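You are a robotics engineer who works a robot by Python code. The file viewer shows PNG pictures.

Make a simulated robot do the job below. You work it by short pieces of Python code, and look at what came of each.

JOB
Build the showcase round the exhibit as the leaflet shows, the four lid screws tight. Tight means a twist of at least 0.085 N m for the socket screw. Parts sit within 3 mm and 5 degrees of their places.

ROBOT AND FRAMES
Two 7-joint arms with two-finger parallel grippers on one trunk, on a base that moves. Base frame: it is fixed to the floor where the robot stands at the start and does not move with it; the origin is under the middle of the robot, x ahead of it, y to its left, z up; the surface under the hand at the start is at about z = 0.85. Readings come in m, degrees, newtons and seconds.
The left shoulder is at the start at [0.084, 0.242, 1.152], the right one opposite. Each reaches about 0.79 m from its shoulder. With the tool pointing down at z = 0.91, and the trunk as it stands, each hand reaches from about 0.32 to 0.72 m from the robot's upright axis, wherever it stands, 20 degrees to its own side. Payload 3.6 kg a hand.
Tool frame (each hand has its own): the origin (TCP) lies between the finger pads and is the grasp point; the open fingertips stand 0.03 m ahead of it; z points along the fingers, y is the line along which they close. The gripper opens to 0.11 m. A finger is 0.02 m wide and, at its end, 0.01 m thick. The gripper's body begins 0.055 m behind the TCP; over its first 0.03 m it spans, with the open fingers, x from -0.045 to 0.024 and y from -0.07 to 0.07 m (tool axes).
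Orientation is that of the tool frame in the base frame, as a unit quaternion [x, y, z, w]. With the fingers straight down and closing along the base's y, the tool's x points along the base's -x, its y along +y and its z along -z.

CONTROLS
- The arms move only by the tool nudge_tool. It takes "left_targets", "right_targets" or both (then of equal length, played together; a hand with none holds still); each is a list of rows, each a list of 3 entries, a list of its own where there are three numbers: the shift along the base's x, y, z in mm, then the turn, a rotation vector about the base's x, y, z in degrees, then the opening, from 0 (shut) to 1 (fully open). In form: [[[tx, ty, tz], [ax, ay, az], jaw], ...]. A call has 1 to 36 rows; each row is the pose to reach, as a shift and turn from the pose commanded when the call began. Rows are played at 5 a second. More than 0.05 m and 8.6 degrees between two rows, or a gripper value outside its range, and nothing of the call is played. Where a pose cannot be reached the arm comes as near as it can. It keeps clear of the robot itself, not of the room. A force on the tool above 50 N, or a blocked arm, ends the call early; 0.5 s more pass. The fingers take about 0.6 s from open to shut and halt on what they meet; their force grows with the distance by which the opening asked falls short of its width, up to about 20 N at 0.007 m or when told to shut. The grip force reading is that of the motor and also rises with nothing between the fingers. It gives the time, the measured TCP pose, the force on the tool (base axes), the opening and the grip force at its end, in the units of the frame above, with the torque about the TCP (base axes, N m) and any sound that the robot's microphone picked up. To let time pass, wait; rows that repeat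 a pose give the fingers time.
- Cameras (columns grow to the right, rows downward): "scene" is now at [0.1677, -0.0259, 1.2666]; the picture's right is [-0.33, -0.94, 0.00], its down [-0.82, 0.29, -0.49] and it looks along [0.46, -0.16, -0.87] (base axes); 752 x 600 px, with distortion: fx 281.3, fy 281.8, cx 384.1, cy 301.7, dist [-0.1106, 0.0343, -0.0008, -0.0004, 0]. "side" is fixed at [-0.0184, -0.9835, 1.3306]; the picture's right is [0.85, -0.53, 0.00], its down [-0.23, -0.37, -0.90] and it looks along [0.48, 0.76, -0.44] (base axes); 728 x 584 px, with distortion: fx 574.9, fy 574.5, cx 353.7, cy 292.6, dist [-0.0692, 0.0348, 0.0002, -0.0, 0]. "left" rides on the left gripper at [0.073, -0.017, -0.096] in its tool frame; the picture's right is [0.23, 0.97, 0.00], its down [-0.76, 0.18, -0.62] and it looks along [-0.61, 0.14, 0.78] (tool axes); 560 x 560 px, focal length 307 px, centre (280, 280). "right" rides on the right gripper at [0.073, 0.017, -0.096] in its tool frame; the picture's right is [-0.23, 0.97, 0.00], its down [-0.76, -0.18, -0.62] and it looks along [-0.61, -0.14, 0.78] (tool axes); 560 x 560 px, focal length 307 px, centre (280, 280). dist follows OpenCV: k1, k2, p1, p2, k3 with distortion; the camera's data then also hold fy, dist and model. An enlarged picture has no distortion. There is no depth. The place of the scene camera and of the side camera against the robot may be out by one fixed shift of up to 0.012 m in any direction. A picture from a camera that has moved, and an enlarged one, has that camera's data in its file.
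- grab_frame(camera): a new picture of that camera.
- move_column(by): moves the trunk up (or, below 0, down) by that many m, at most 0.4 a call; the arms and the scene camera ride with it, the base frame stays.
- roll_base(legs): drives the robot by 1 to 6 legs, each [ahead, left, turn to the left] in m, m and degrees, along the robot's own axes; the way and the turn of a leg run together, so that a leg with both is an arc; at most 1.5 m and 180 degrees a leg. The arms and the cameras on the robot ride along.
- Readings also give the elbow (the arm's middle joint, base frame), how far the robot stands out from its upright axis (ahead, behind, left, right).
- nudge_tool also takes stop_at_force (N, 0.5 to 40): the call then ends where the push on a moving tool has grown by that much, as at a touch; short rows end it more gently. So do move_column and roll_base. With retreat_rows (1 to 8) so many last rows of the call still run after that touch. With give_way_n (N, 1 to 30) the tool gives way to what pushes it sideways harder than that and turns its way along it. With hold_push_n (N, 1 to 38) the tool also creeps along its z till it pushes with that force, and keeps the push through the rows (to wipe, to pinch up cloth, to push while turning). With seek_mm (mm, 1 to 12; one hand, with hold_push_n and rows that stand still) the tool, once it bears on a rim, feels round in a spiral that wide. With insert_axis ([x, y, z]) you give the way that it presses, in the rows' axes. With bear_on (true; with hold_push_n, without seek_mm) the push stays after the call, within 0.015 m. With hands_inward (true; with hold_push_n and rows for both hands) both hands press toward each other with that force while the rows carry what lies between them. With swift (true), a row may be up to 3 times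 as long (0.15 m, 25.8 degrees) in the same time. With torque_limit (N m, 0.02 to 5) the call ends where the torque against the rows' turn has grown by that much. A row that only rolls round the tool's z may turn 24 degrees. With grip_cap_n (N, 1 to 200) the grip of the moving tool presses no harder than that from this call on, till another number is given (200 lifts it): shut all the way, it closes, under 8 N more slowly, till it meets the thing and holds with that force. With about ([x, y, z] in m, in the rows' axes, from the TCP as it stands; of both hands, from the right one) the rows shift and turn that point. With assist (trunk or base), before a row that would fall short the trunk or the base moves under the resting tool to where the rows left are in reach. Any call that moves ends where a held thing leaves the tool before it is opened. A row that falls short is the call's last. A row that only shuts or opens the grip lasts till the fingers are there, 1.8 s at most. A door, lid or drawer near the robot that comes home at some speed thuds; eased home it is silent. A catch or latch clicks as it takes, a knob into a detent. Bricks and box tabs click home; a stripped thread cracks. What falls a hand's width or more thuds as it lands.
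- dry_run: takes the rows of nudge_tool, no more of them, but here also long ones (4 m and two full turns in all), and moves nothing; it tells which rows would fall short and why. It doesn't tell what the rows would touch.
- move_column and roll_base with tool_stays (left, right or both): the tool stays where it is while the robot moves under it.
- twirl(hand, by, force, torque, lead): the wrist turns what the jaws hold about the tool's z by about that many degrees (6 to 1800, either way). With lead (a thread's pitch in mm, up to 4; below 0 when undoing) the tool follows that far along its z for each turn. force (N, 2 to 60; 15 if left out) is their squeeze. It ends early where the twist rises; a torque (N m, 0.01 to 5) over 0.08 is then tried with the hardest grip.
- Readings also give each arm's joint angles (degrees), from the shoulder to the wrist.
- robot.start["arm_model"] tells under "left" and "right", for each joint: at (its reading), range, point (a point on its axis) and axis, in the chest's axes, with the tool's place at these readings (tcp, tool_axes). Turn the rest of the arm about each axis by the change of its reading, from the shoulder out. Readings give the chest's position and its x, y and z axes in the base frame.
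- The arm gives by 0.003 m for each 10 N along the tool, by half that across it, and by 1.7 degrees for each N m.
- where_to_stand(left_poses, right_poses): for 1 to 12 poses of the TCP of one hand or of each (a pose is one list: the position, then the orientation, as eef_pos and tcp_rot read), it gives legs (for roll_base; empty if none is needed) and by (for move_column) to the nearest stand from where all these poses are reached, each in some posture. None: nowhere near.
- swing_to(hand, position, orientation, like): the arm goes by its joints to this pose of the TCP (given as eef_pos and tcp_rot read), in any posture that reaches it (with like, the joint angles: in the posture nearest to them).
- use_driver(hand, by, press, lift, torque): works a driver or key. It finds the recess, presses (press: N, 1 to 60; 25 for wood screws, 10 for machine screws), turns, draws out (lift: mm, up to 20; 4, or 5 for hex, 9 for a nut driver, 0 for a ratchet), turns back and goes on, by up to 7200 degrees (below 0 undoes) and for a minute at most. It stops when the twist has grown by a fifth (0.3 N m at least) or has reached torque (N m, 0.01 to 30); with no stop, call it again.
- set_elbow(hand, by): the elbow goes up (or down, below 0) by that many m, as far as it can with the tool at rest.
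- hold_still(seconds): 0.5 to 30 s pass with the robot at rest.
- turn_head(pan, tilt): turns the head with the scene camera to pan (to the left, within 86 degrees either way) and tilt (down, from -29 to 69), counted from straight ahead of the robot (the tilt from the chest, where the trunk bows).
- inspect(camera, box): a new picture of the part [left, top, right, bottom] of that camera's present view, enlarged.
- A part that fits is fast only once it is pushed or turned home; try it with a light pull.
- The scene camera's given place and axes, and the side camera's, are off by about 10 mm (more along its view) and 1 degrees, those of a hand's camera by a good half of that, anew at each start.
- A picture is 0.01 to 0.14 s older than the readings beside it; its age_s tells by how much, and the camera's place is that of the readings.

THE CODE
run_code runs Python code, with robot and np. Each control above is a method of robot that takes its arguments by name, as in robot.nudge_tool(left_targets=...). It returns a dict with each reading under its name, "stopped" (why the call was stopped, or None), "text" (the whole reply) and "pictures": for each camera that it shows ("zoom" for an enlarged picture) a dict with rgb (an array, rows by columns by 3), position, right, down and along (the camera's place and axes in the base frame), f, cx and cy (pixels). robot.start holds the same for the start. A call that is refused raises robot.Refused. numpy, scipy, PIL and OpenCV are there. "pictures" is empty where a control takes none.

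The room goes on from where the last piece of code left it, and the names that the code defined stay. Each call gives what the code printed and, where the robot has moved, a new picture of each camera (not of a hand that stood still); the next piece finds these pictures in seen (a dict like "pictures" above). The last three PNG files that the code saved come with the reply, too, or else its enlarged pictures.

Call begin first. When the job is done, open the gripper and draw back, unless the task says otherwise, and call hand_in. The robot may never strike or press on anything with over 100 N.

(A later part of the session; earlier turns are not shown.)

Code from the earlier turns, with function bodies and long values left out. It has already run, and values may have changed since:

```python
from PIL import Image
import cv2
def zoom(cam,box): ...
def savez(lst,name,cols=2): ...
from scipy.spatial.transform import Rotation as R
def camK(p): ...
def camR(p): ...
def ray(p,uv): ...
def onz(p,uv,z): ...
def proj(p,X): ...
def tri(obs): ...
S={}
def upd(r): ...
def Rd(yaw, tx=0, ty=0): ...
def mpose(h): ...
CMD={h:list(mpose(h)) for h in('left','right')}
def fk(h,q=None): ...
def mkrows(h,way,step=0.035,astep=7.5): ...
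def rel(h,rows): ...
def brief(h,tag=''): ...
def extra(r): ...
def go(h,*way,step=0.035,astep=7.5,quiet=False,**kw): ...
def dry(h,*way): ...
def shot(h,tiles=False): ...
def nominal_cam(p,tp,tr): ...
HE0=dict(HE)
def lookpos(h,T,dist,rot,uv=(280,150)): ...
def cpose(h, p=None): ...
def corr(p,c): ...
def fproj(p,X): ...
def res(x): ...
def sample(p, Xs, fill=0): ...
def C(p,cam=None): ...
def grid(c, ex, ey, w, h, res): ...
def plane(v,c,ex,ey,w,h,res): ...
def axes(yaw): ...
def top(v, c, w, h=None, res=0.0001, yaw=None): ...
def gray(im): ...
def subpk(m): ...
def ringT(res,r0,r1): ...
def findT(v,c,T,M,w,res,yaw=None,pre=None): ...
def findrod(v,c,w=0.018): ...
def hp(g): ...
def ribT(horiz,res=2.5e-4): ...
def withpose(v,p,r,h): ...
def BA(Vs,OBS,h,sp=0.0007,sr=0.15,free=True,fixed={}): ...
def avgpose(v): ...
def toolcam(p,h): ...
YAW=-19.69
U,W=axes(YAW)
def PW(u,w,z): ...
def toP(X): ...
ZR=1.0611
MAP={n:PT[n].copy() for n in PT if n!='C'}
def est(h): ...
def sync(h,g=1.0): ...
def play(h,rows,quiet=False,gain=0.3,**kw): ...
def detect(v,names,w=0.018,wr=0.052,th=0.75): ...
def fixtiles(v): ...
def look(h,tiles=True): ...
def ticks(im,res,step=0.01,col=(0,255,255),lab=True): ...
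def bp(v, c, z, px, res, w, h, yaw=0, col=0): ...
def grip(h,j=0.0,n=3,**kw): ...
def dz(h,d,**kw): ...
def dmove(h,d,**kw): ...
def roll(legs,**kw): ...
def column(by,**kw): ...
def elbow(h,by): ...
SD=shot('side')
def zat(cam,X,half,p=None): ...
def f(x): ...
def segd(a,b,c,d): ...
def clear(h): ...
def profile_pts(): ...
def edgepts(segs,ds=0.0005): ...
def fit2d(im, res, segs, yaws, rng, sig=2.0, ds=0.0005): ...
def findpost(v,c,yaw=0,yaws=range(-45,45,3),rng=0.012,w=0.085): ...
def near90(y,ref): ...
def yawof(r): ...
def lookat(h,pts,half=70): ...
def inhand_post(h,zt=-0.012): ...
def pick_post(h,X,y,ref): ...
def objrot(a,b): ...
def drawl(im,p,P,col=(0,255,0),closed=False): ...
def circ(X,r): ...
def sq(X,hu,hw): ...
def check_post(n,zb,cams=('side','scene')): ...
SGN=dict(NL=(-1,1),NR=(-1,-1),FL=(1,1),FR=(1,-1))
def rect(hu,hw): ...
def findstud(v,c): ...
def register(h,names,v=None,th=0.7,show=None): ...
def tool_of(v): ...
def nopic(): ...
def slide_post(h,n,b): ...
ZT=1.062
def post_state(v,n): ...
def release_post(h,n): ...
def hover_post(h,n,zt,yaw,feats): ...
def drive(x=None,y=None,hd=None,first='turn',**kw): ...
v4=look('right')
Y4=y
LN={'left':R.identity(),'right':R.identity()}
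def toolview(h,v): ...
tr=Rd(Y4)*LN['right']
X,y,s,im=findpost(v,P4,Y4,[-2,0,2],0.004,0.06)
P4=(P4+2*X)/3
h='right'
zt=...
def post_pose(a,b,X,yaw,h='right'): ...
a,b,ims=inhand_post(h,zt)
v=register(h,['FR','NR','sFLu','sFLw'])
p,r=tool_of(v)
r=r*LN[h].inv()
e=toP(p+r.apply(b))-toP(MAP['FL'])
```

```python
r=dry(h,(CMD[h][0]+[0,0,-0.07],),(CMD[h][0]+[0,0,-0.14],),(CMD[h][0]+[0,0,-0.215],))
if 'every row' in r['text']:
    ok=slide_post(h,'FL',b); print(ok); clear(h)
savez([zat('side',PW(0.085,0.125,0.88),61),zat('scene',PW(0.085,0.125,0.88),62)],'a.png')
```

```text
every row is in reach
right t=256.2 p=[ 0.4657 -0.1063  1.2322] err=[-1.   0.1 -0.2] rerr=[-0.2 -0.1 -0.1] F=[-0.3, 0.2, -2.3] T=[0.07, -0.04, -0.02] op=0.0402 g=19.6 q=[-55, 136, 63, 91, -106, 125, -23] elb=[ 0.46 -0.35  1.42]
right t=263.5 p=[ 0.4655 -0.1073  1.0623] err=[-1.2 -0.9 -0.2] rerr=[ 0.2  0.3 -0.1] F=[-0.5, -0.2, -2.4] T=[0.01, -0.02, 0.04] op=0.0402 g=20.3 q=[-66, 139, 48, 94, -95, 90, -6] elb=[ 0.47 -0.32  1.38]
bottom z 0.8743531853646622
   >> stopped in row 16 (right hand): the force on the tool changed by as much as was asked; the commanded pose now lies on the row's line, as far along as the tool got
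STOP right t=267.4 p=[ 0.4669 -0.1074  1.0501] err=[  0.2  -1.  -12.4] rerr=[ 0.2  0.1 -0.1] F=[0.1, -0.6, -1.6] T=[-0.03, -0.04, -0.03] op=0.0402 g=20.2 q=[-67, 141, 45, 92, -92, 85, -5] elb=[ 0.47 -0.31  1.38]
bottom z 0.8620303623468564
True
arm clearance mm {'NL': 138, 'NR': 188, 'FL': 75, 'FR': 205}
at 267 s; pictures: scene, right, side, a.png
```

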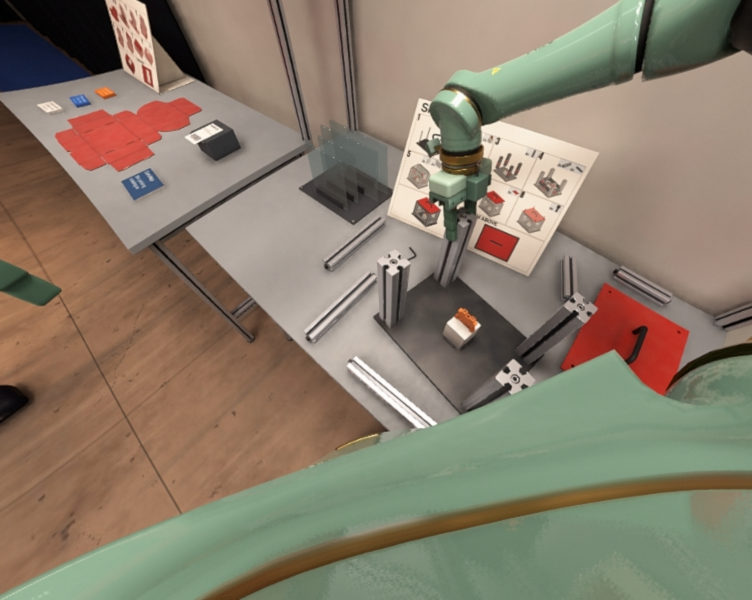

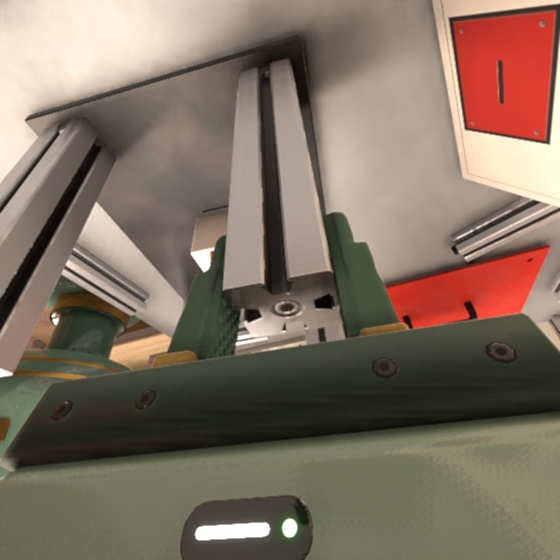

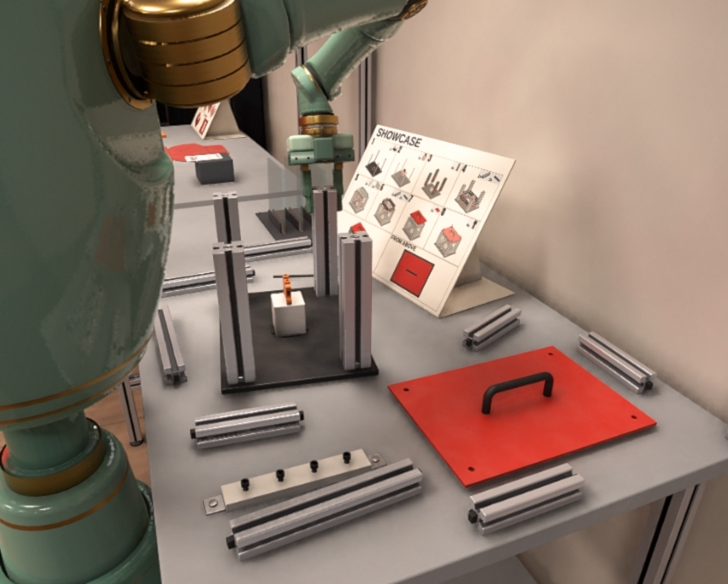

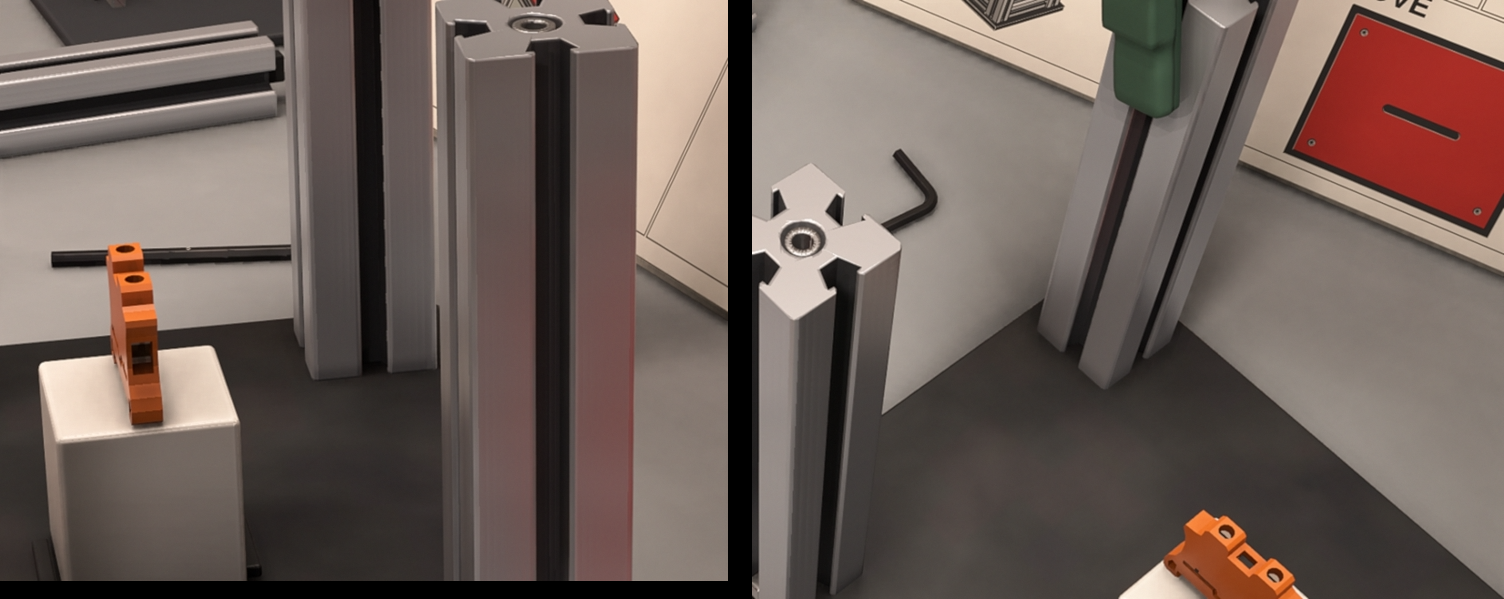

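```python
im=release_post(h,'FL'); LN['right']=R.identity()
go(h,(CMD[h][0]*[1,1,0]+[0,0,1.25],),([0.52,-0.35,1.28],Rd(-100)))
def swing(h,p,r,like=None):
    kw=dict(like=[float(x) for x in like]) if like is not None else {}
    rr=upd(robot.swing_to(hand=h,position=[float(x) for x in p],orientation=[float(x) for x in r.as_quat()],**kw)); extra(rr); CMD[h]=[np.array(p,float),r]; brief(h); sync(h,1.0 if rr['stopped'] else 0.5); return rr
swing(h,[0.55,-0.45,1.28],Rd(-100),[140,80,-120,105,-120,125,-60])
savez([im],'a.png')
```

```text
right t=269.9 p=[ 0.4654 -0.1068  1.1191] err=[-1.1  0.4 -0.3] rerr=[-0.   0.   0.1] F=[-0.9, 0.5, 0.2] T=[-0.01, 0.0, 0.0] op=0.0609 g=0.1 q=[-57, 142, 42, 94, -88, 92, -9] elb=[ 0.46 -0.32  1.42]
FL post vs map [-0.38 -0.15] post vs rod [-0.38  0.28] yaw -0.09 scores 0.62 0.67
right t=272.9 p=[ 0.52   -0.3488  1.2816] err=[0.  1.2 1.6] rerr=[-0.1 -0.1  0. ] F=[0.4, 0.0, -0.5] T=[-0.03, 0.0, 0.03] op=0.0609 g=0.2 q=[37, 106, -15, 112, -116, 129, -59] elb=[ 0.39 -0.6   1.4 ]
right t=274.2 p=[ 0.5493 -0.4494  1.28  ] err=[-0.7  0.6  0. ] rerr=[ 0.2 -0.   0. ] F=[0.2, -0.3, 0.5] T=[-0.05, 0.0, -0.01] op=0.0609 g=0.0 q=[53, 118, -39, 104, -111, 122, -77] elb=[ 0.33 -0.63  1.42]
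at 274 s; pictures: scene, right, side, a.png
```

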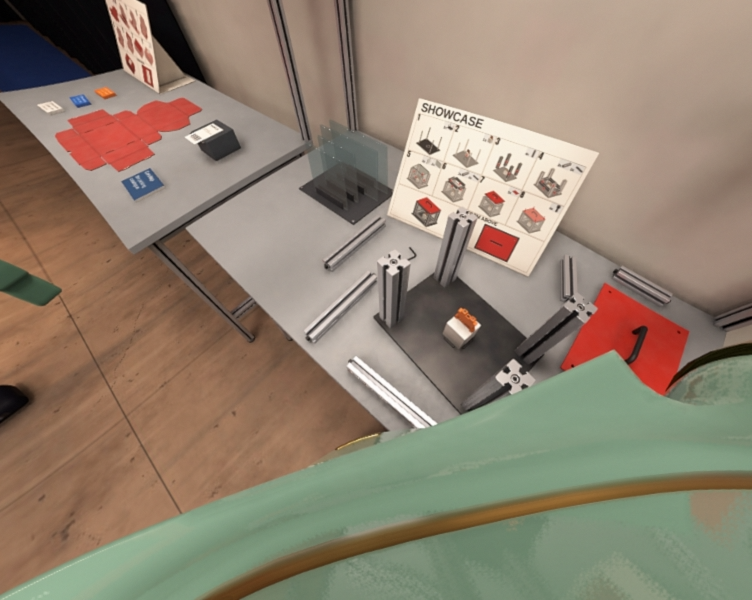

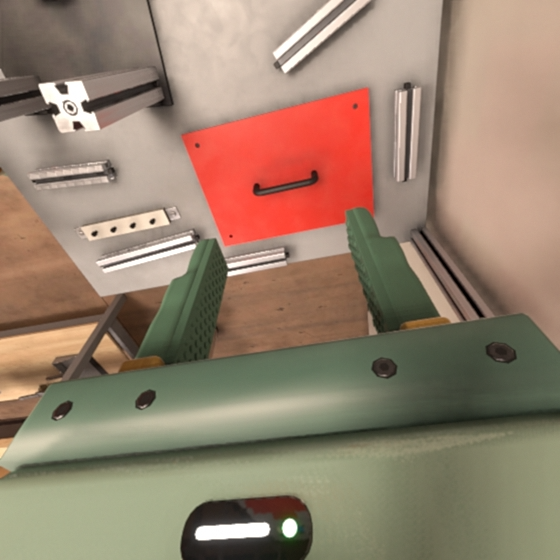

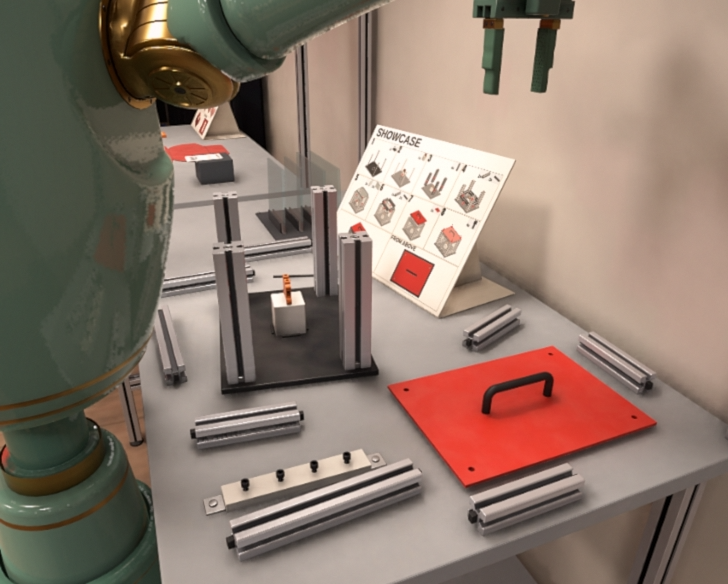

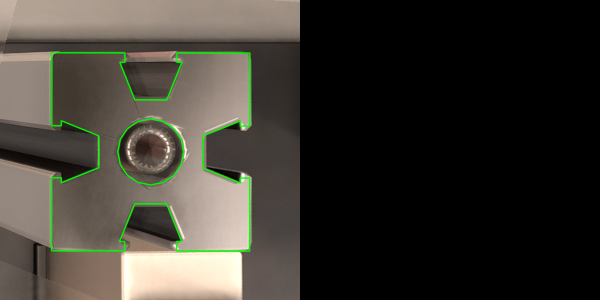

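```python
def handpic(h,axis,off=0.0):
    p,r=est(h); c=p+r.apply([0.02,0,-0.11]); z=zat('side',c,110); v=dict(SD,tiles=[z])
    ex=r.apply([1,0,0] if axis=='y' else [0,1,0]); n=r.apply([0,1,0] if axis=='y' else [1,0,0])
    im,_=plane(v,p+r.apply([0,0,-0.1])+n*off,ex,r.apply([0,0,1]),0.26,0.26,3.333e-4)
    return ticks(im,3.333e-4,0.01)
go(h,([0.58,-0.45,1.08],Rd(-228.5),0.3)); dz(h,0)
i1=handpic(h,'y',0.02)
go(h,([0.58,-0.45,1.08],Rd(-318.5),0.3)); dz(h,0)
i2=handpic(h,'x',0.09)
savez([i1,i2],'a.png')
```

```text
right t=278.2 p=[ 0.5797 -0.45    1.0799] err=[-0.3  0.  -0.1] rerr=[-0.1  0.2 -0. ] F=[0.6, -0.5, 0.0] T=[0.03, -0.02, -0.02] op=0.0328 g=0.0 q=[75, 108, -85, 104, -115, 92, 67] elb=[ 0.36 -0.63  1.34]
right t=278.5 p=[ 0.5799 -0.4498  1.0796] err=[-0.1  0.3 -0.4] rerr=[-0.2  0.1  0.1] F=[-0.3, -0.4, 0.8] T=[-0.01, -0.01, -0.01] op=0.0328 g=0.0 q=[75, 108, -85, 104, -115, 91, 67] elb=[ 0.36 -0.63  1.34]
right t=281.5 p=[ 0.5798 -0.4507  1.0803] err=[-0.2 -0.7  0.3] rerr=[-0.   0.1 -0. ] F=[-0.3, 0.2, -0.5] T=[-0.02, -0.01, -0.02] op=0.0328 g=0.1 q=[84, 108, -91, 104, -118, 96, 155] elb=[ 0.36 -0.63  1.32]
right t=281.8 p=[ 0.5799 -0.4504  1.0802] err=[-0.  -0.1  0.1] rerr=[-0. -0. -0.] F=[0.0, -0.1, -1.0] T=[0.04, 0.0, 0.0] op=0.0328 g=0.0 q=[84, 108, -91, 104, -118, 96, 155] elb=[ 0.36 -0.63  1.32]
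at 282 s; pictures: scene, right, side, a.png
```

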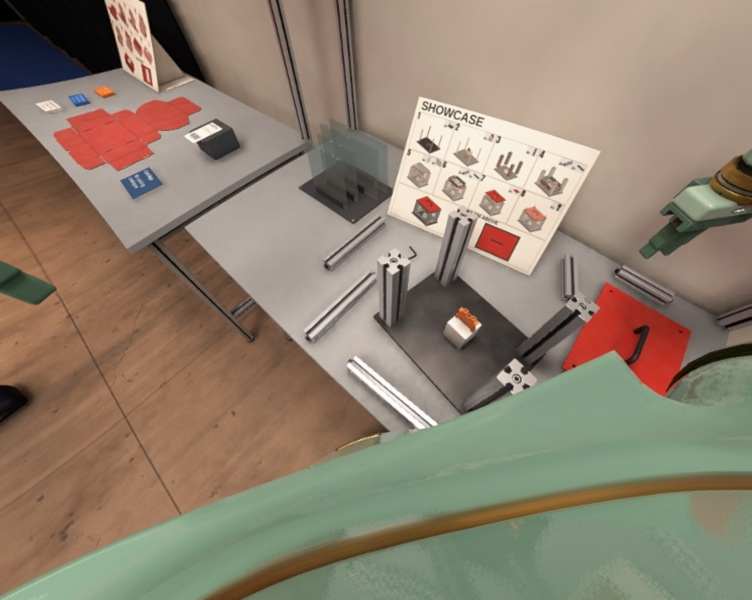

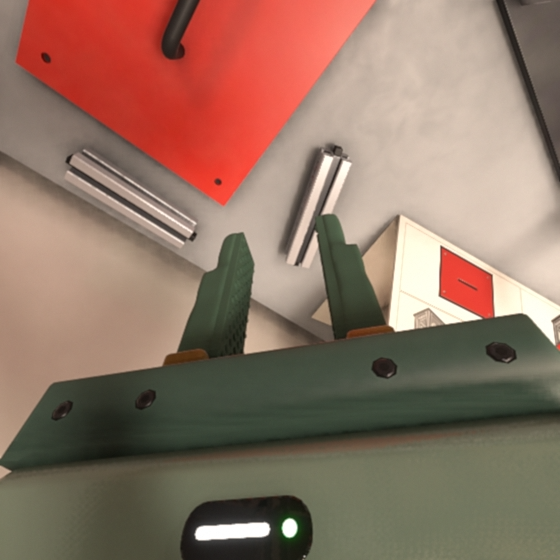

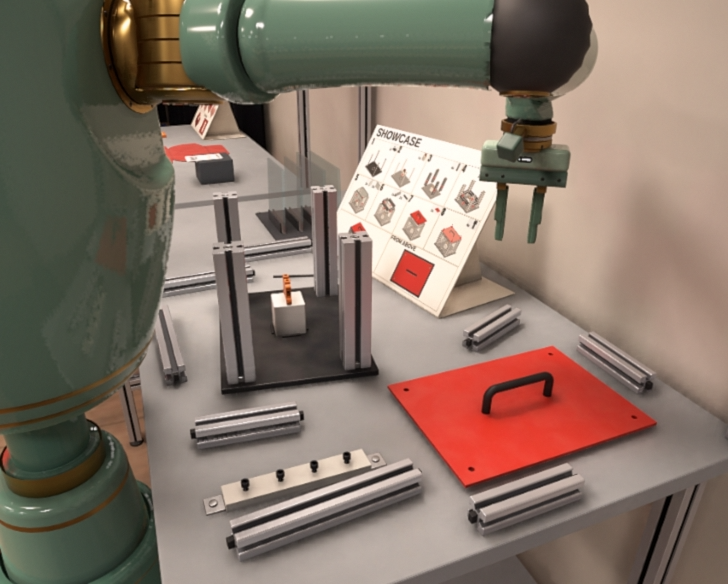

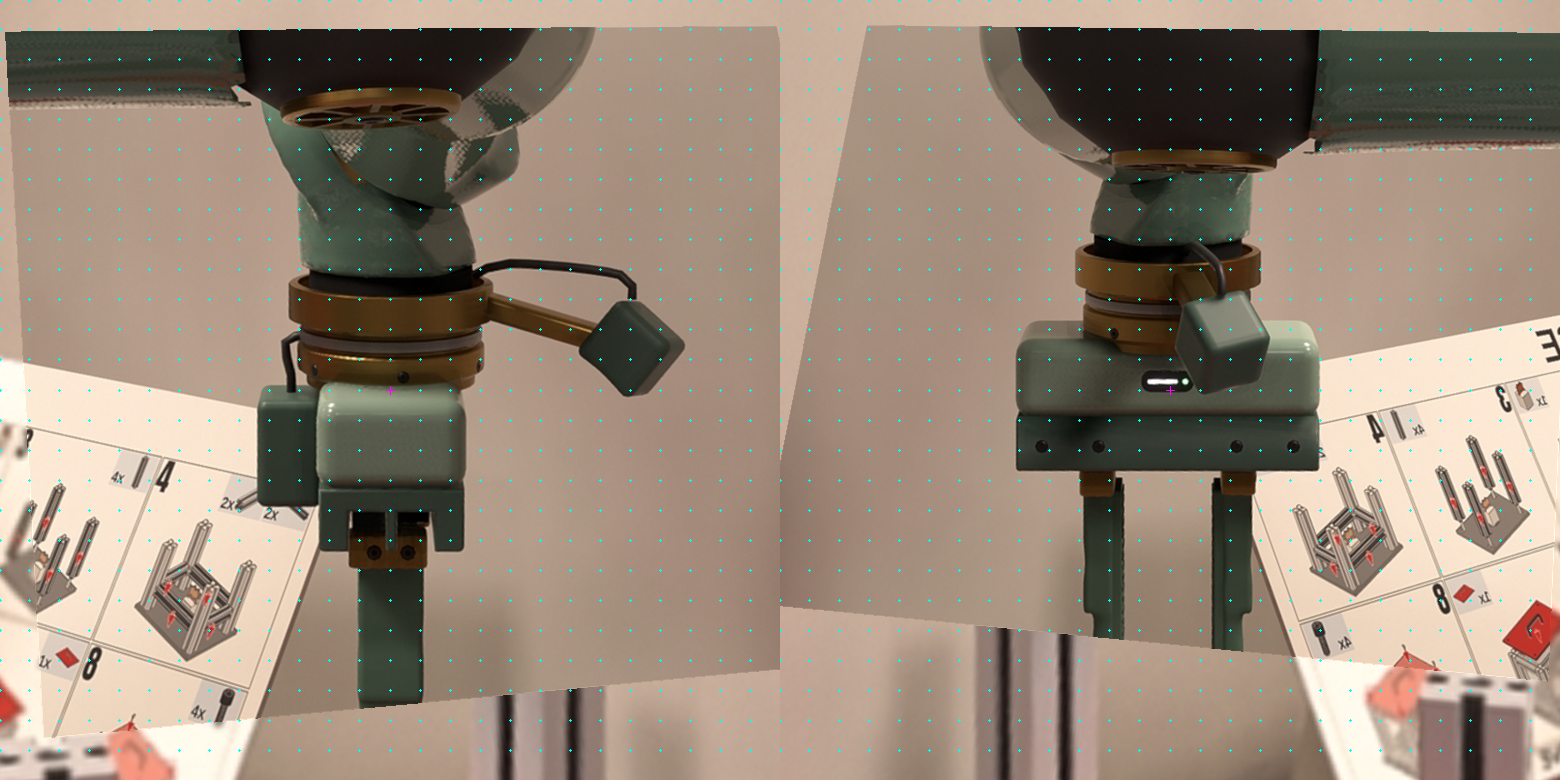

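```python
LS,LL=0.1284,0.2084
def railsegs(L,ends=(1,-1)):
    s=[((-L/2+0.003,w),(L/2-0.003,w)) for w in(-0.0144,-0.00465,0.00465,0.0144)]
    e=[((k*L/2,a),(k*L/2,b)) for k in ends for a,b in[(-0.0135,-0.0055),(0.0055,0.0135)]]
    return s,e
def findrail(v,c,yaw,L,yaws=(-6,-4,-2,0,2,4,6),rng=0.008,res=2e-4):
    s,e=railsegs(L); im,ok=top(v,c,0.07,L+0.05,res=res,yaw=yaw)
    du,dw,dy,sc,o=fit2d(im,res,s+e*6,yaws,rng,sig=1.5,ds=0.001)
    U_,W_=axes(yaw); return np.array(c)+U_*du+W_*dw,yaw+dy,sc,o
go(h,([0.60,-0.42,1.1],Rd(-230),0.55),([0.60,-0.40,1.05],Rd(-166)))
v=look(h); savez([ticks(top(v,[0.65,-0.46,0.88],0.35,0.3,res=5e-4,yaw=0)[0],5e-4,0.05),ticks(top(v4,[0.65,-0.46,0.88],0.35,0.3,res=5e-4,yaw=0)[0],5e-4,0.05)],'a.png')
```

```text
right t=286.4 p=[ 0.5993 -0.3991  1.0499] err=[-0.7  0.9 -0.1] rerr=[-0.2  0.3  0. ] F=[0.9, 0.0, 0.2] T=[-0.03, -0.02, 0.02] op=0.0611 g=0.0 q=[70, 98, -83, 98, -115, 88, 10] elb=[ 0.4  -0.6   1.32]
at 286 s; pictures: scene, right, side, a.png
```

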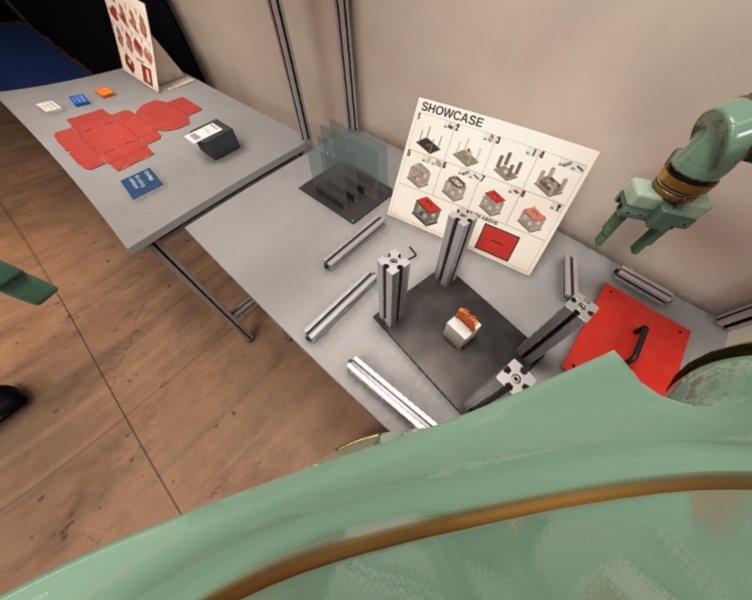

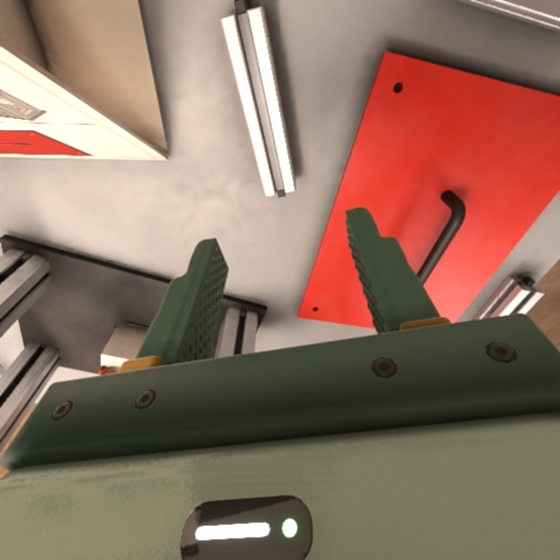

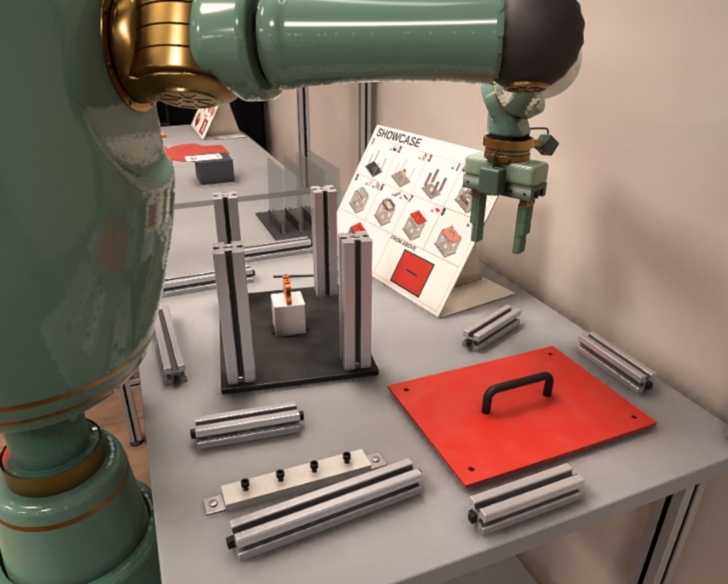

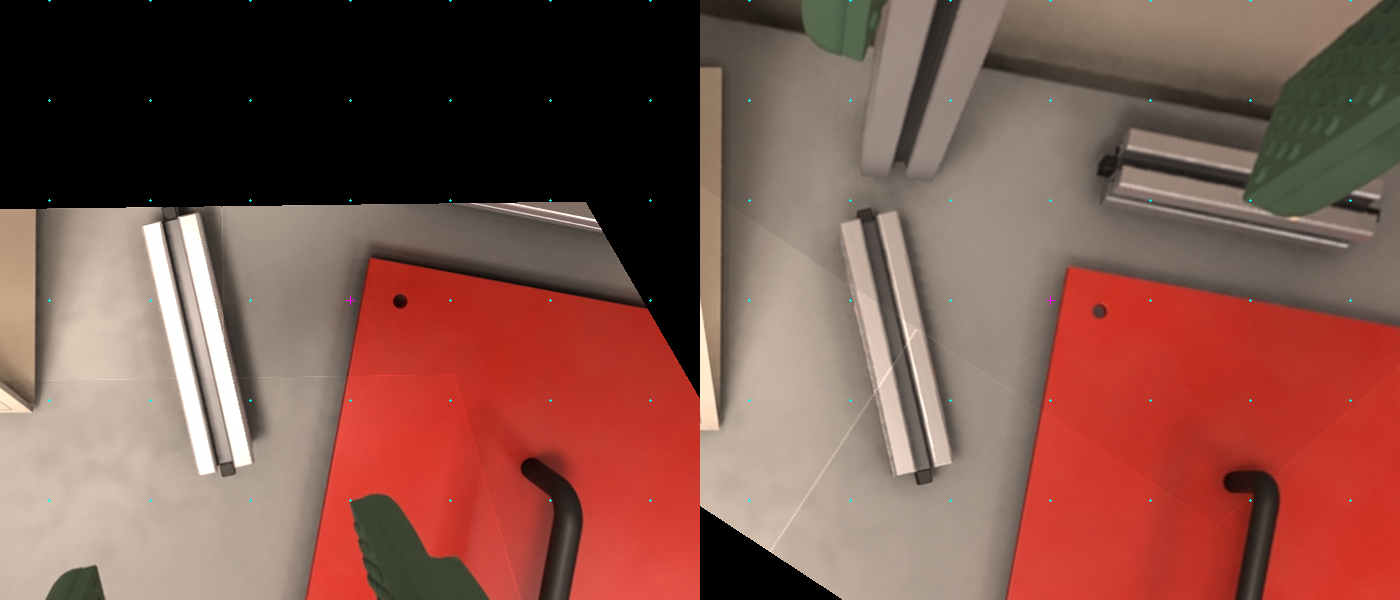

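```python
def near180(y,ref): return y+180*round((ref-y)/180)
def grip_pose(X,ty,off,depth,lean=0):
    # X: middle of the rail's top face; off: TCP's offset along the tool's x; depth: of the fingertips under the top
    tv=Rd(ty); ln=R.from_rotvec([0,lean,0],degrees=True); tip=np.array(X)+tv.apply([off,0,depth])
    return tip-(tv*ln).apply([0,0,0.03]),tv*ln,ln
def inhand_rail(h,a,L,ends=(1,-1),show=True):
    # a: expected middle of the top face in the (unleaned) tool frame
    v=shot(h,True); t=toolview(h,v)
    for k in ends:
        uv=fproj(C(t),a+[k*L/2,0,0])[0]
        if -10<uv[1]<370: t['tiles'].append(zat(h,a+[k*L/2,0,0],70,t))
    im,_=plane(t,a,[0,1,0],[-1,0,0],0.05,L+0.04,1.25e-4)
    im=ticks(im,1.25e-4,0.005)
    for k in(1,-1):
        y=int(im.shape[0]/2+k*L/2/1.25e-4); cv2.line(im,(0,y),(60,y),(255,0,0),1); cv2.line(im,(340,y),(399,y),(255,0,0),1)
    return im
def pick_rail(h,X,y,L,ref,off,depth,lean=0,hover=0.10,jaw=0.5):
    ty=near180(y,ref); p,tr,ln=grip_pose(X,ty,off,depth,lean)
    r=go(h,(p+[0,0,hover]+Rd(ty).apply([0.012 if lean==0 else 0.025,0,0]),tr,jaw),step=0.025)
    if r['bad']: return
    dz(h,0,quiet=True); v=look(h); X2,y2,s,im=findrail(v,X,y,L,(-2,0,2),0.004); print('rail',X2,round(y2,2),round(s,2),((X2-X)*1000).round(1))
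    X=(X+2*X2)/3 if np.linalg.norm(X2-X)<0.002 else X2
    ty=near180(y2,ref); p,tr,ln=grip_pose(X,ty,off,depth,lean); clear(h)
    go(h,(p+[0,0,0.035],tr),step=0.02,quiet=True)
    r=go(h,(p,tr),step=0.008,stop_at_force=3)
    if r['bad']: return
    p1,r1=est(h); grip(h); p2,r2=est(h); pm=(p1+p2+CMD[h][0])/3; LN[h]=ln
    a=Rd(ty).inv().apply(X-pm); a[1]=0; print('rail top middle in the tool',a)
    dz(h,0.02,step=0.005)
    return a,im
X,y,s,im0=findrail(v,[0.628,-0.384,0.88],12.5,LS); print(X,y,s)
print(findrail(v4,[0.628,-0.384,0.88],12.5,LS)[:3])
A,im=pick_rail(h,X,y,LS,-166,-0.014,0.012)
savez([im0,im,inhand_rail(h,A,LS)],'a.png',3)
```

```text
[ 0.6278 -0.3843  0.88  ] 12.687394731329329 0.7356762157410804
(array([ 0.6282, -0.3837,  0.88  ]), np.float64(12.573460867326455), np.float64(0.6359051139416225))
right t=287.4 p=[ 0.6271 -0.384   0.9995] err=[1.3 0.8 1.5] rerr=[0.3 0.2 0.1] F=[-0.2, 0.7, -0.7] T=[-0.02, 0.02, -0.03] op=0.0551 g=0.1 q=[67, 90, -86, 88, -112, 79, 13] elb=[ 0.43 -0.56  1.3 ]
rail [ 0.629  -0.3839  0.88  ] 12.69 0.76 [1.2 0.4 0. ]
arm clearance mm {'NL': 350, 'NR': 186, 'FL': 255, 'FR': 185}
right t=291.1 p=[ 0.614  -0.3869  0.8979] err=[-1.   0.2 -0.1] rerr=[ 0.  -0.2  0.1] F=[-0.1, -0.5, 0.2] T=[-0.01, 0.01, -0.01] op=0.0551 g=0.1 q=[56, 82, -92, 80, -105, 60, 19] elb=[ 0.44 -0.53  1.27]
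right t=292.1 p=[ 0.6148 -0.3867  0.8982] err=[0.1 0.6 0.2] rerr=[0.1 0.5 0.1] F=[0.9, 0.1, -0.5] T=[0.01, -0.02, 0.03] op=0.0296 g=19.7 q=[56, 82, -91, 79, -104, 61, 18] elb=[ 0.44 -0.53  1.26]
rail top middle in the tool [0.0142 0.     0.0181]
right t=293.4 p=[ 0.6146 -0.3876  0.9182] err=[-0.1 -0.3  0.2] rerr=[0.1 0.5 0.1] F=[-0.5, 0.1, -1.3] T=[-0.01, 0.05, 0.01] op=0.0296 g=20.0 q=[58, 84, -90, 82, -106, 64, 18] elb=[ 0.44 -0.54  1.28]
at 293 s; pictures: scene, right, side, a.png
```

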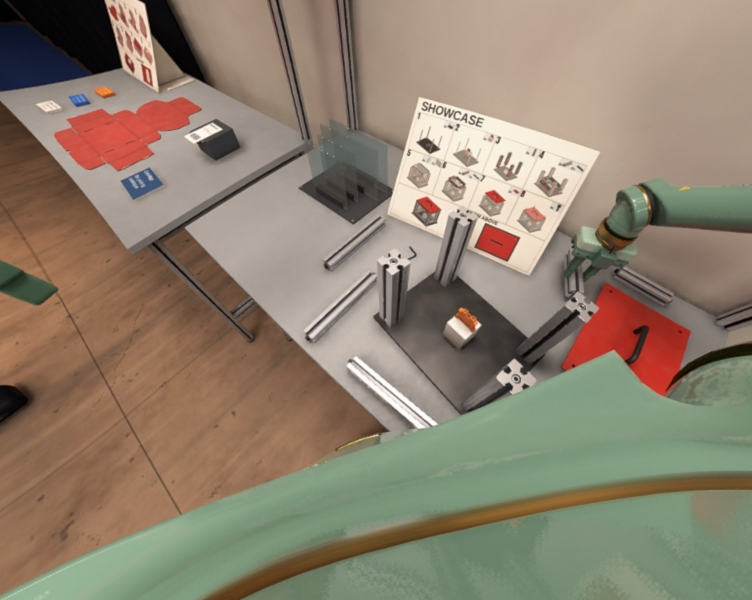

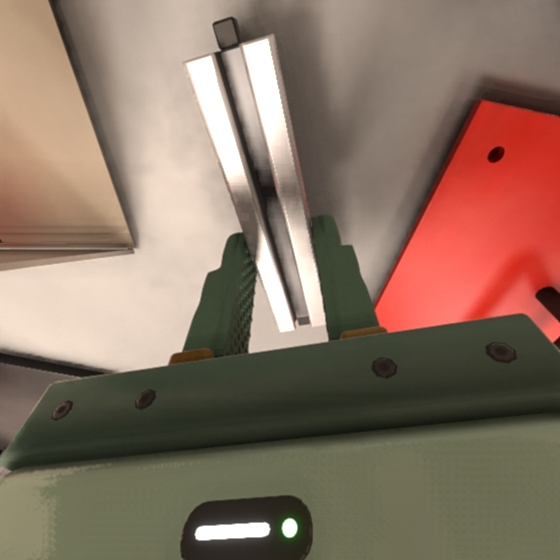

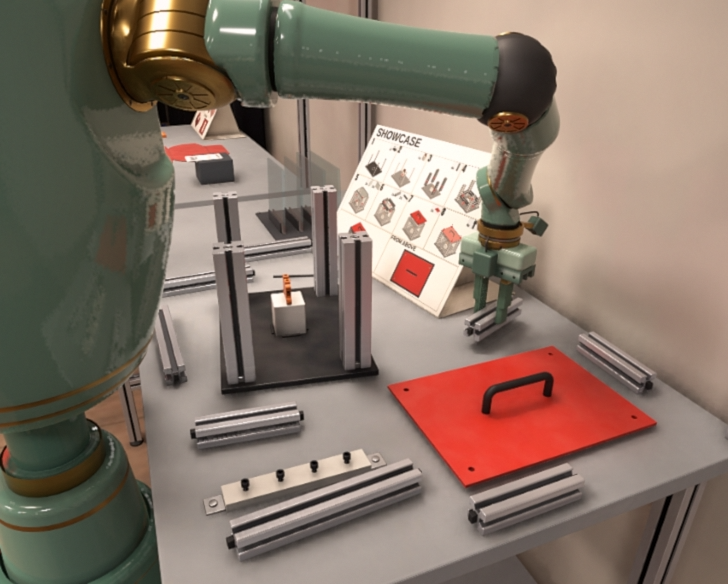

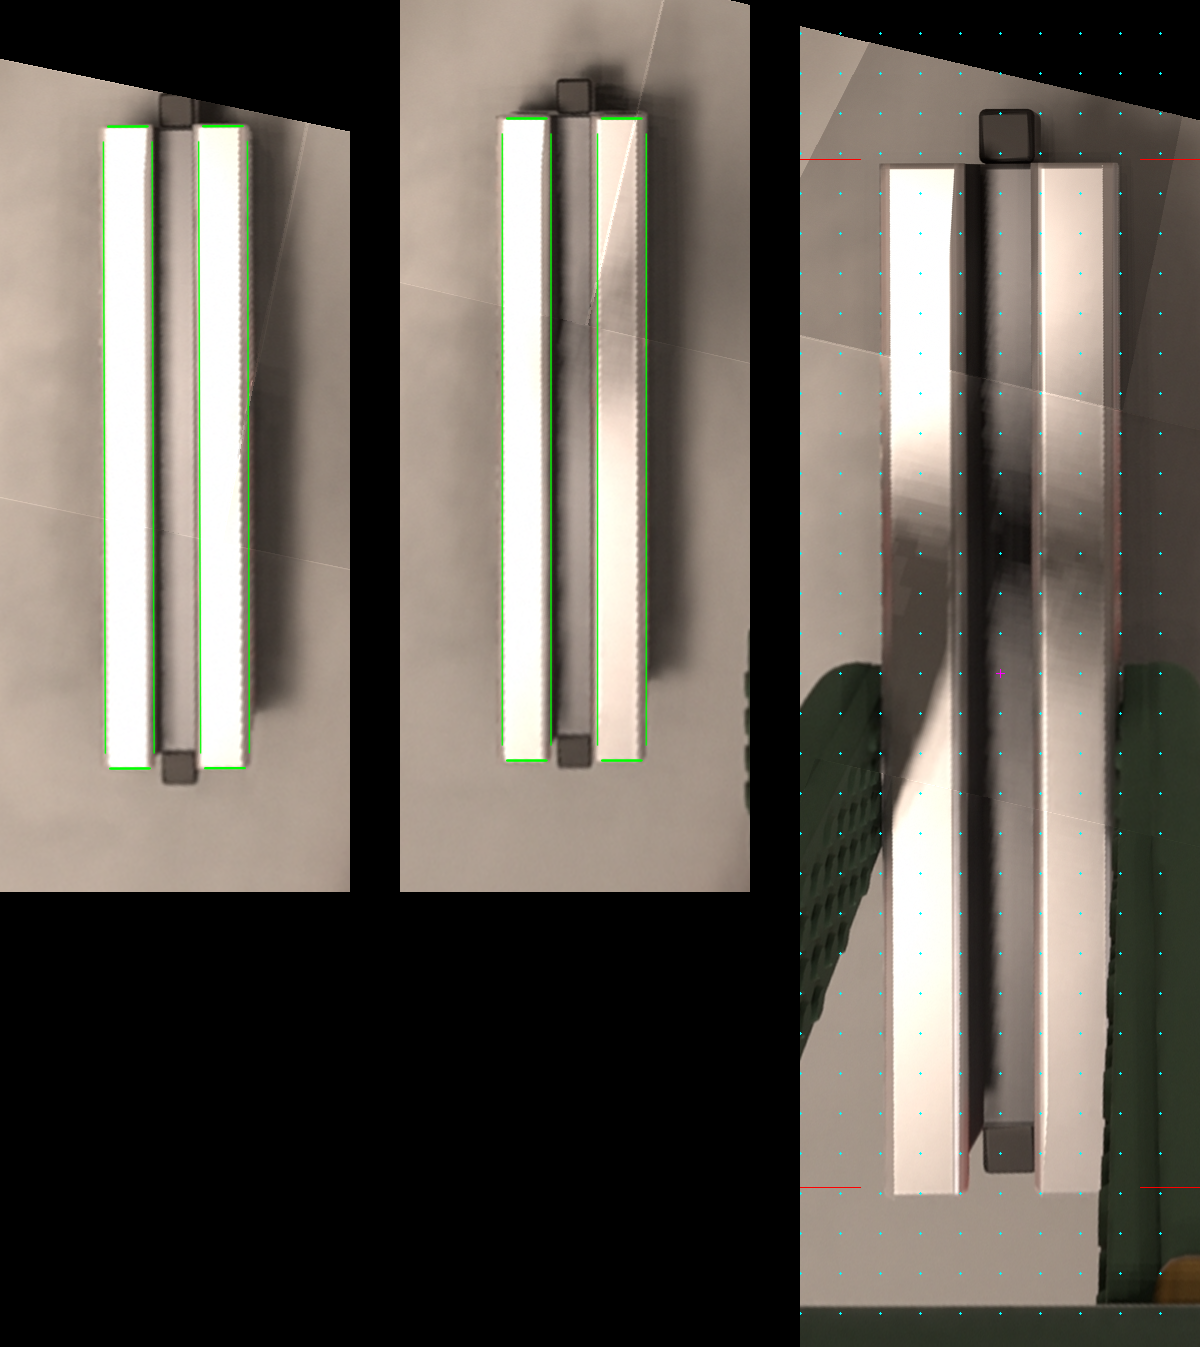

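```python
def boxpts(x,y,z,n=5):
    g=np.array(np.meshgrid(np.linspace(*x,n),np.linspace(*y,n),np.linspace(*z,n))).reshape(3,-1).T; return g
def handpts(h,op):
    s=1 if h=='right' else -1
    Rc=HE0[h][1]; cube=np.array([0.0805,s*0.0178,-0.114])+Rc.apply(boxpts((-.0125,.0125),(-.0125,.0125),(-.011,.011)))
    t=np.linspace(0,1,6)[:,None]; br=np.array([0.03,s*0.007,-0.13])*(1-t)+np.array([0.07,s*0.016,-0.116])*t
    a=np.linspace(0,2*np.pi,24); ring=np.concatenate([np.c_[r*np.cos(a),r*np.sin(a),0*a+z] for r,z in[(.032,-.11),(.035,-.125),(.035,-.138),(.031,-.15),(.032,-.165)]])
    hw=max(0.054,op/2+0.015)
    return dict(cam=np.concatenate([cube,br+[0,.005,0],br-[0,.005,0]]),body=boxpts((-.025,.025),(-hw,hw),(-.102,-.055),9),box=boxpts((-.045,-.025),(-.022,.022),(-.102,-.062)),ring=ring)
def dbox(Pw,c,half):
    Q=np.stack([(Pw-c)@U,(Pw-c)@W,Pw[:,2]-c[2]],1); q=np.abs(Q)-half
    return np.linalg.norm(np.maximum(q,0),axis=1)+np.minimum(q.max(1),0)
BOX={n:(MAP[n]*[1,1,0]+[0,0,0.962],np.array([.02,.02,.1])) for n in SGN}
BOX['ex']=(PW(0,0,0.8895),np.array([.025,.025,.0275])); BOX['blk']=(PW(0,0,0.94),np.array([.005,.025,.024]))
def handclear(h,p,r,op=0.04,verbose=True):
    o={k:min((round(1000*dbox(p+r.apply(Q),*b).min(),1),n) for n,b in BOX.items()) for k,Q in handpts(h,op).items()}
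    return o
def clear(h):
    P,_=fk(h); t=np.linspace(0,1,30)[:,None]
    fore=P[5]+(P[3]-P[5])*t; rf=0.043-0.006*np.clip(t[:,0]*5,0,1)+0.02*t[:,0]; up=P[1]+(P[3]-P[1])*t
    o={'fore':min((round(1000*(dbox(fore,*b)-rf).min()),n) for n,b in BOX.items()),'upper':min((round(1000*(dbox(up,*b)-0.06).min()),n) for n,b in BOX.items())}
    o.update(handclear(h,*CMD[h],S[h+'_opening'])); print('clear',{k:(float(v[0]),v[1]) for k,v in o.items()})
SIDE=dict(L=(0,0.125,'NL','FL'),R=(0,-0.125,'NR','FR'),N=(-0.085,0,'NL','NR'),F=(0.085,0,'FL','FR'))
def rail_pose(h,A,side,ztop,ty,roll=0,d=(0,0),pitch=0):
    # roll about the rail's own axis (through its middle), toward the tool's +y for roll>0
    tv=Rd(ty)*R.from_rotvec([roll,0,0],degrees=True)*R.from_rotvec([0,pitch,0],degrees=True)
    c=PW(SIDE[side][0]+d[0],SIDE[side][1]+d[1],ztop-0.015); return c-tv.apply(A+[0,0,0.015]),tv*LN[h]
A=np.array([0.0136,0,0.0181]); TY=YAW-180
for rl in(0,8,9,10): print(rl,handclear(h,*rail_pose(h,A,'L',0.894,TY,rl)))
go(h,([0.58,-0.38,1.0],),([0.54,-0.33,1.16],),step=0.03)
go(h,rail_pose(h,A,'L',1.13,TY),step=0.03)
go(h,rail_pose(h,A,'L',1.096,TY),step=0.01,stop_at_force=3); dz(h,0,quiet=True); clear(h)
def rail_check(h,side,ztop,n):
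    v=look(h,False); u,w=SIDE[side][:2]; Pn=toP(MAP[n]); e=np.array([Pn[0]-u,Pn[1]-w]); e/=np.linalg.norm(e)
    F=PW(Pn[0]-0.02*e[0],Pn[1]-0.02*e[1],ZT); v['tiles']=[zat(h,F,60,v)]
    F2=F.copy(); F2[2]=ztop
    return [ticks(top(v,F,0.05,res=1e-4)[0],1e-4,0.005),ticks(top(v,F2,0.05,res=1e-4)[0],1e-4,0.005)]
def sideview(cam,c,ex,w,hh,res,half=61):
    z=zat(cam,c,half); v=dict(z,tiles=[]); return ticks(plane(v,c,ex,[0,0,-1],w,hh,res)[0],res,0.005)
savez(rail_check(h,'L',1.096,'FL')+[sideview('side',PW(0,0.11,1.065),U,0.18,0.07,1.25e-4)],'a.png',2)
```

```text
0 {'cam': (np.float64(-12.5), 'FL'), 'body': (np.float64(26.4), 'NL'), 'box': (np.float64(6.4), 'NL'), 'ring': (np.float64(16.7), 'NL')}
8 {'cam': (np.float64(3.8), 'FL'), 'body': (np.float64(26.4), 'NL'), 'box': (np.float64(6.4), 'NL'), 'ring': (np.float64(16.7), 'NL')}
9 {'cam': (np.float64(6.0), 'FL'), 'body': (np.float64(26.4), 'NL'), 'box': (np.float64(6.4), 'NL'), 'ring': (np.float64(16.7), 'NL')}
10 {'cam': (np.float64(8.3), 'FL'), 'body': (np.float64(26.4), 'NL'), 'box': (np.float64(6.4), 'NL'), 'ring': (np.float64(17.0), 'NL')}
right t=296.2 p=[ 0.5394 -0.3289  1.1591] err=[-0.6  1.1 -0.9] rerr=[-0.2  0.1 -0.1] F=[-0.3, -0.1, -1.5] T=[-0.01, 0.0, 0.01] op=0.0296 g=19.9 q=[70, 96, -60, 114, -124, 117, 17] elb=[ 0.41 -0.59  1.32]
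right t=298.9 p=[ 0.372  -0.0764  1.1496] err=[-0.2  0.7  1.5] rerr=[ 0.   0.  -0.2] F=[0.0, 0.5, -0.6] T=[0.02, 0.04, 0.02] op=0.0296 g=19.3 q=[81, 46, -68, 116, -142, 133, 89] elb=[ 0.48 -0.34  1.26]
right t=300.6 p=[ 0.3719 -0.0776  1.1138] err=[-0.3 -0.5 -0.3] rerr=[-0.   0.  -0.1] F=[0.5, 0.1, -1.1] T=[0.0, 0.0, 0.0] op=0.0296 g=20.5 q=[76, 46, -68, 117, -144, 129, 91] elb=[ 0.48 -0.34  1.24]
clear {'fore': (138.0, 'FR'), 'upper': (133.0, 'FR'), 'cam': (149.5, 'FL'), 'body': (110.2, 'NL'), 'box': (114.2, 'NL'), 'ring': (163.2, 'NL')}
at 301 s; pictures: scene, right, side
```

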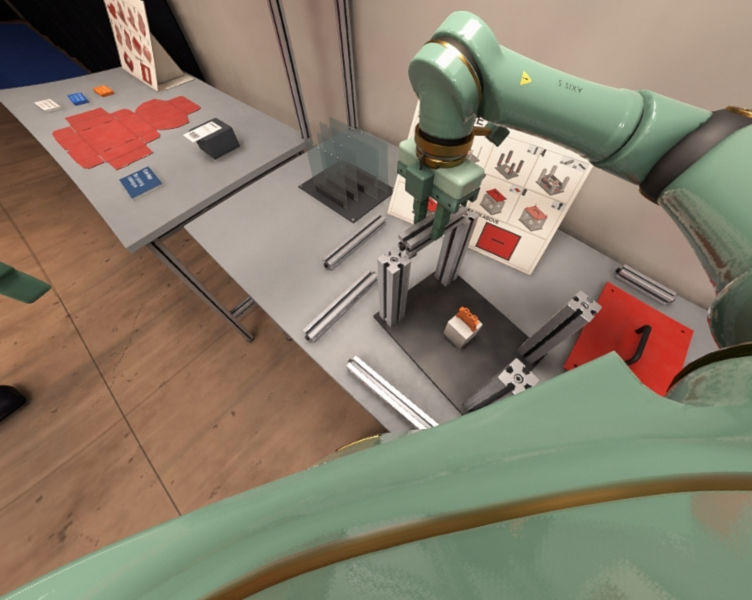

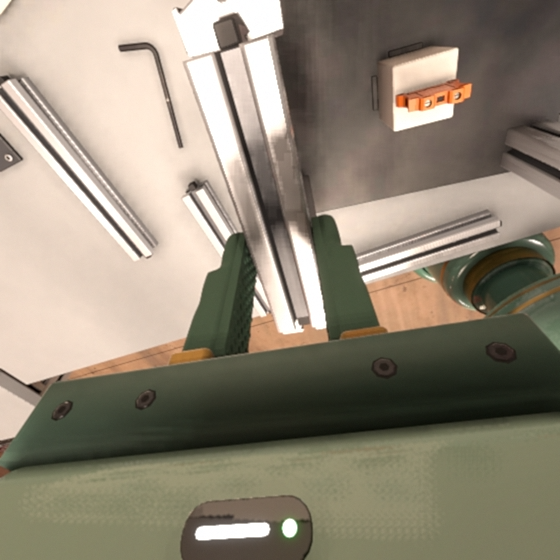

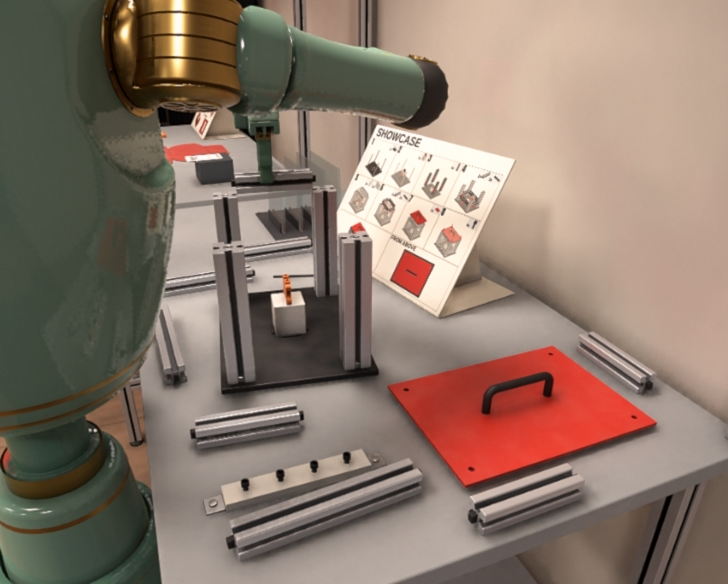

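```python
def savez(lst,name,cols=None,maxw=1700):
    ims=[z['rgb'] if isinstance(z,dict) else z for z in lst]; x=y=rowh=0; pos=[]; Wm=0
    for k,i in enumerate(ims):
        if x and (x+i.shape[1]>maxw or (cols and k%cols==0)): x=0; y+=rowh+4; rowh=0
        pos.append((x,y)); x+=i.shape[1]+4; Wm=max(Wm,x); rowh=max(rowh,i.shape[0])
    out=np.zeros((y+rowh,Wm,3),np.uint8)
    for (x,y),i in zip(pos,ims): out[y:y+i.shape[0],x:x+i.shape[1]]=i
    im=Image.fromarray(out)
    if max(im.size)>1950: im.thumbnail((1950,1950)); print('picture scaled to',im.size)
    im.save(name)
dz(h,0.015,quiet=True); elbow(h,0.2)
go(h,rail_pose(h,A,'L',1.096,TY),step=0.005,stop_at_force=3); dz(h,0,quiet=True); clear(h)
savez(rail_check(h,'L',1.096,'FL')+[sideview('side',PW(0,0.11,1.065),U,0.18,0.07,1.25e-4)],'a.png',2)
```

```text
right t=303.5 p=[ 0.372  -0.0768  1.1298] err=[-0.1  0.5  0.8] rerr=[-0.1 -0.1 -0. ] F=[0.0, -0.4, -1.6] T=[0.01, 0.03, 0.0] op=0.0296 g=20.2 q=[132, 36, -136, 116, -88, 70, 112] elb=[ 0.44 -0.32  1.45]
right t=304.6 p=[ 0.3719 -0.0767  1.1149] err=[-0.3  0.4  0.8] rerr=[ 0.   0.2 -0.1] F=[0.0, -0.2, -1.4] T=[0.02, -0.01, 0.0] op=0.0296 g=20.0 q=[128, 38, -132, 116, -93, 73, 113] elb=[ 0.45 -0.33  1.43]
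clear {'fore': (205.0, 'NL'), 'upper': (197.0, 'NR'), 'cam': (149.8, 'FL'), 'body': (110.5, 'NL'), 'box': (114.5, 'NL'), 'ring': (163.5, 'NL')}
at 305 s; pictures: scene, side, a.png
```

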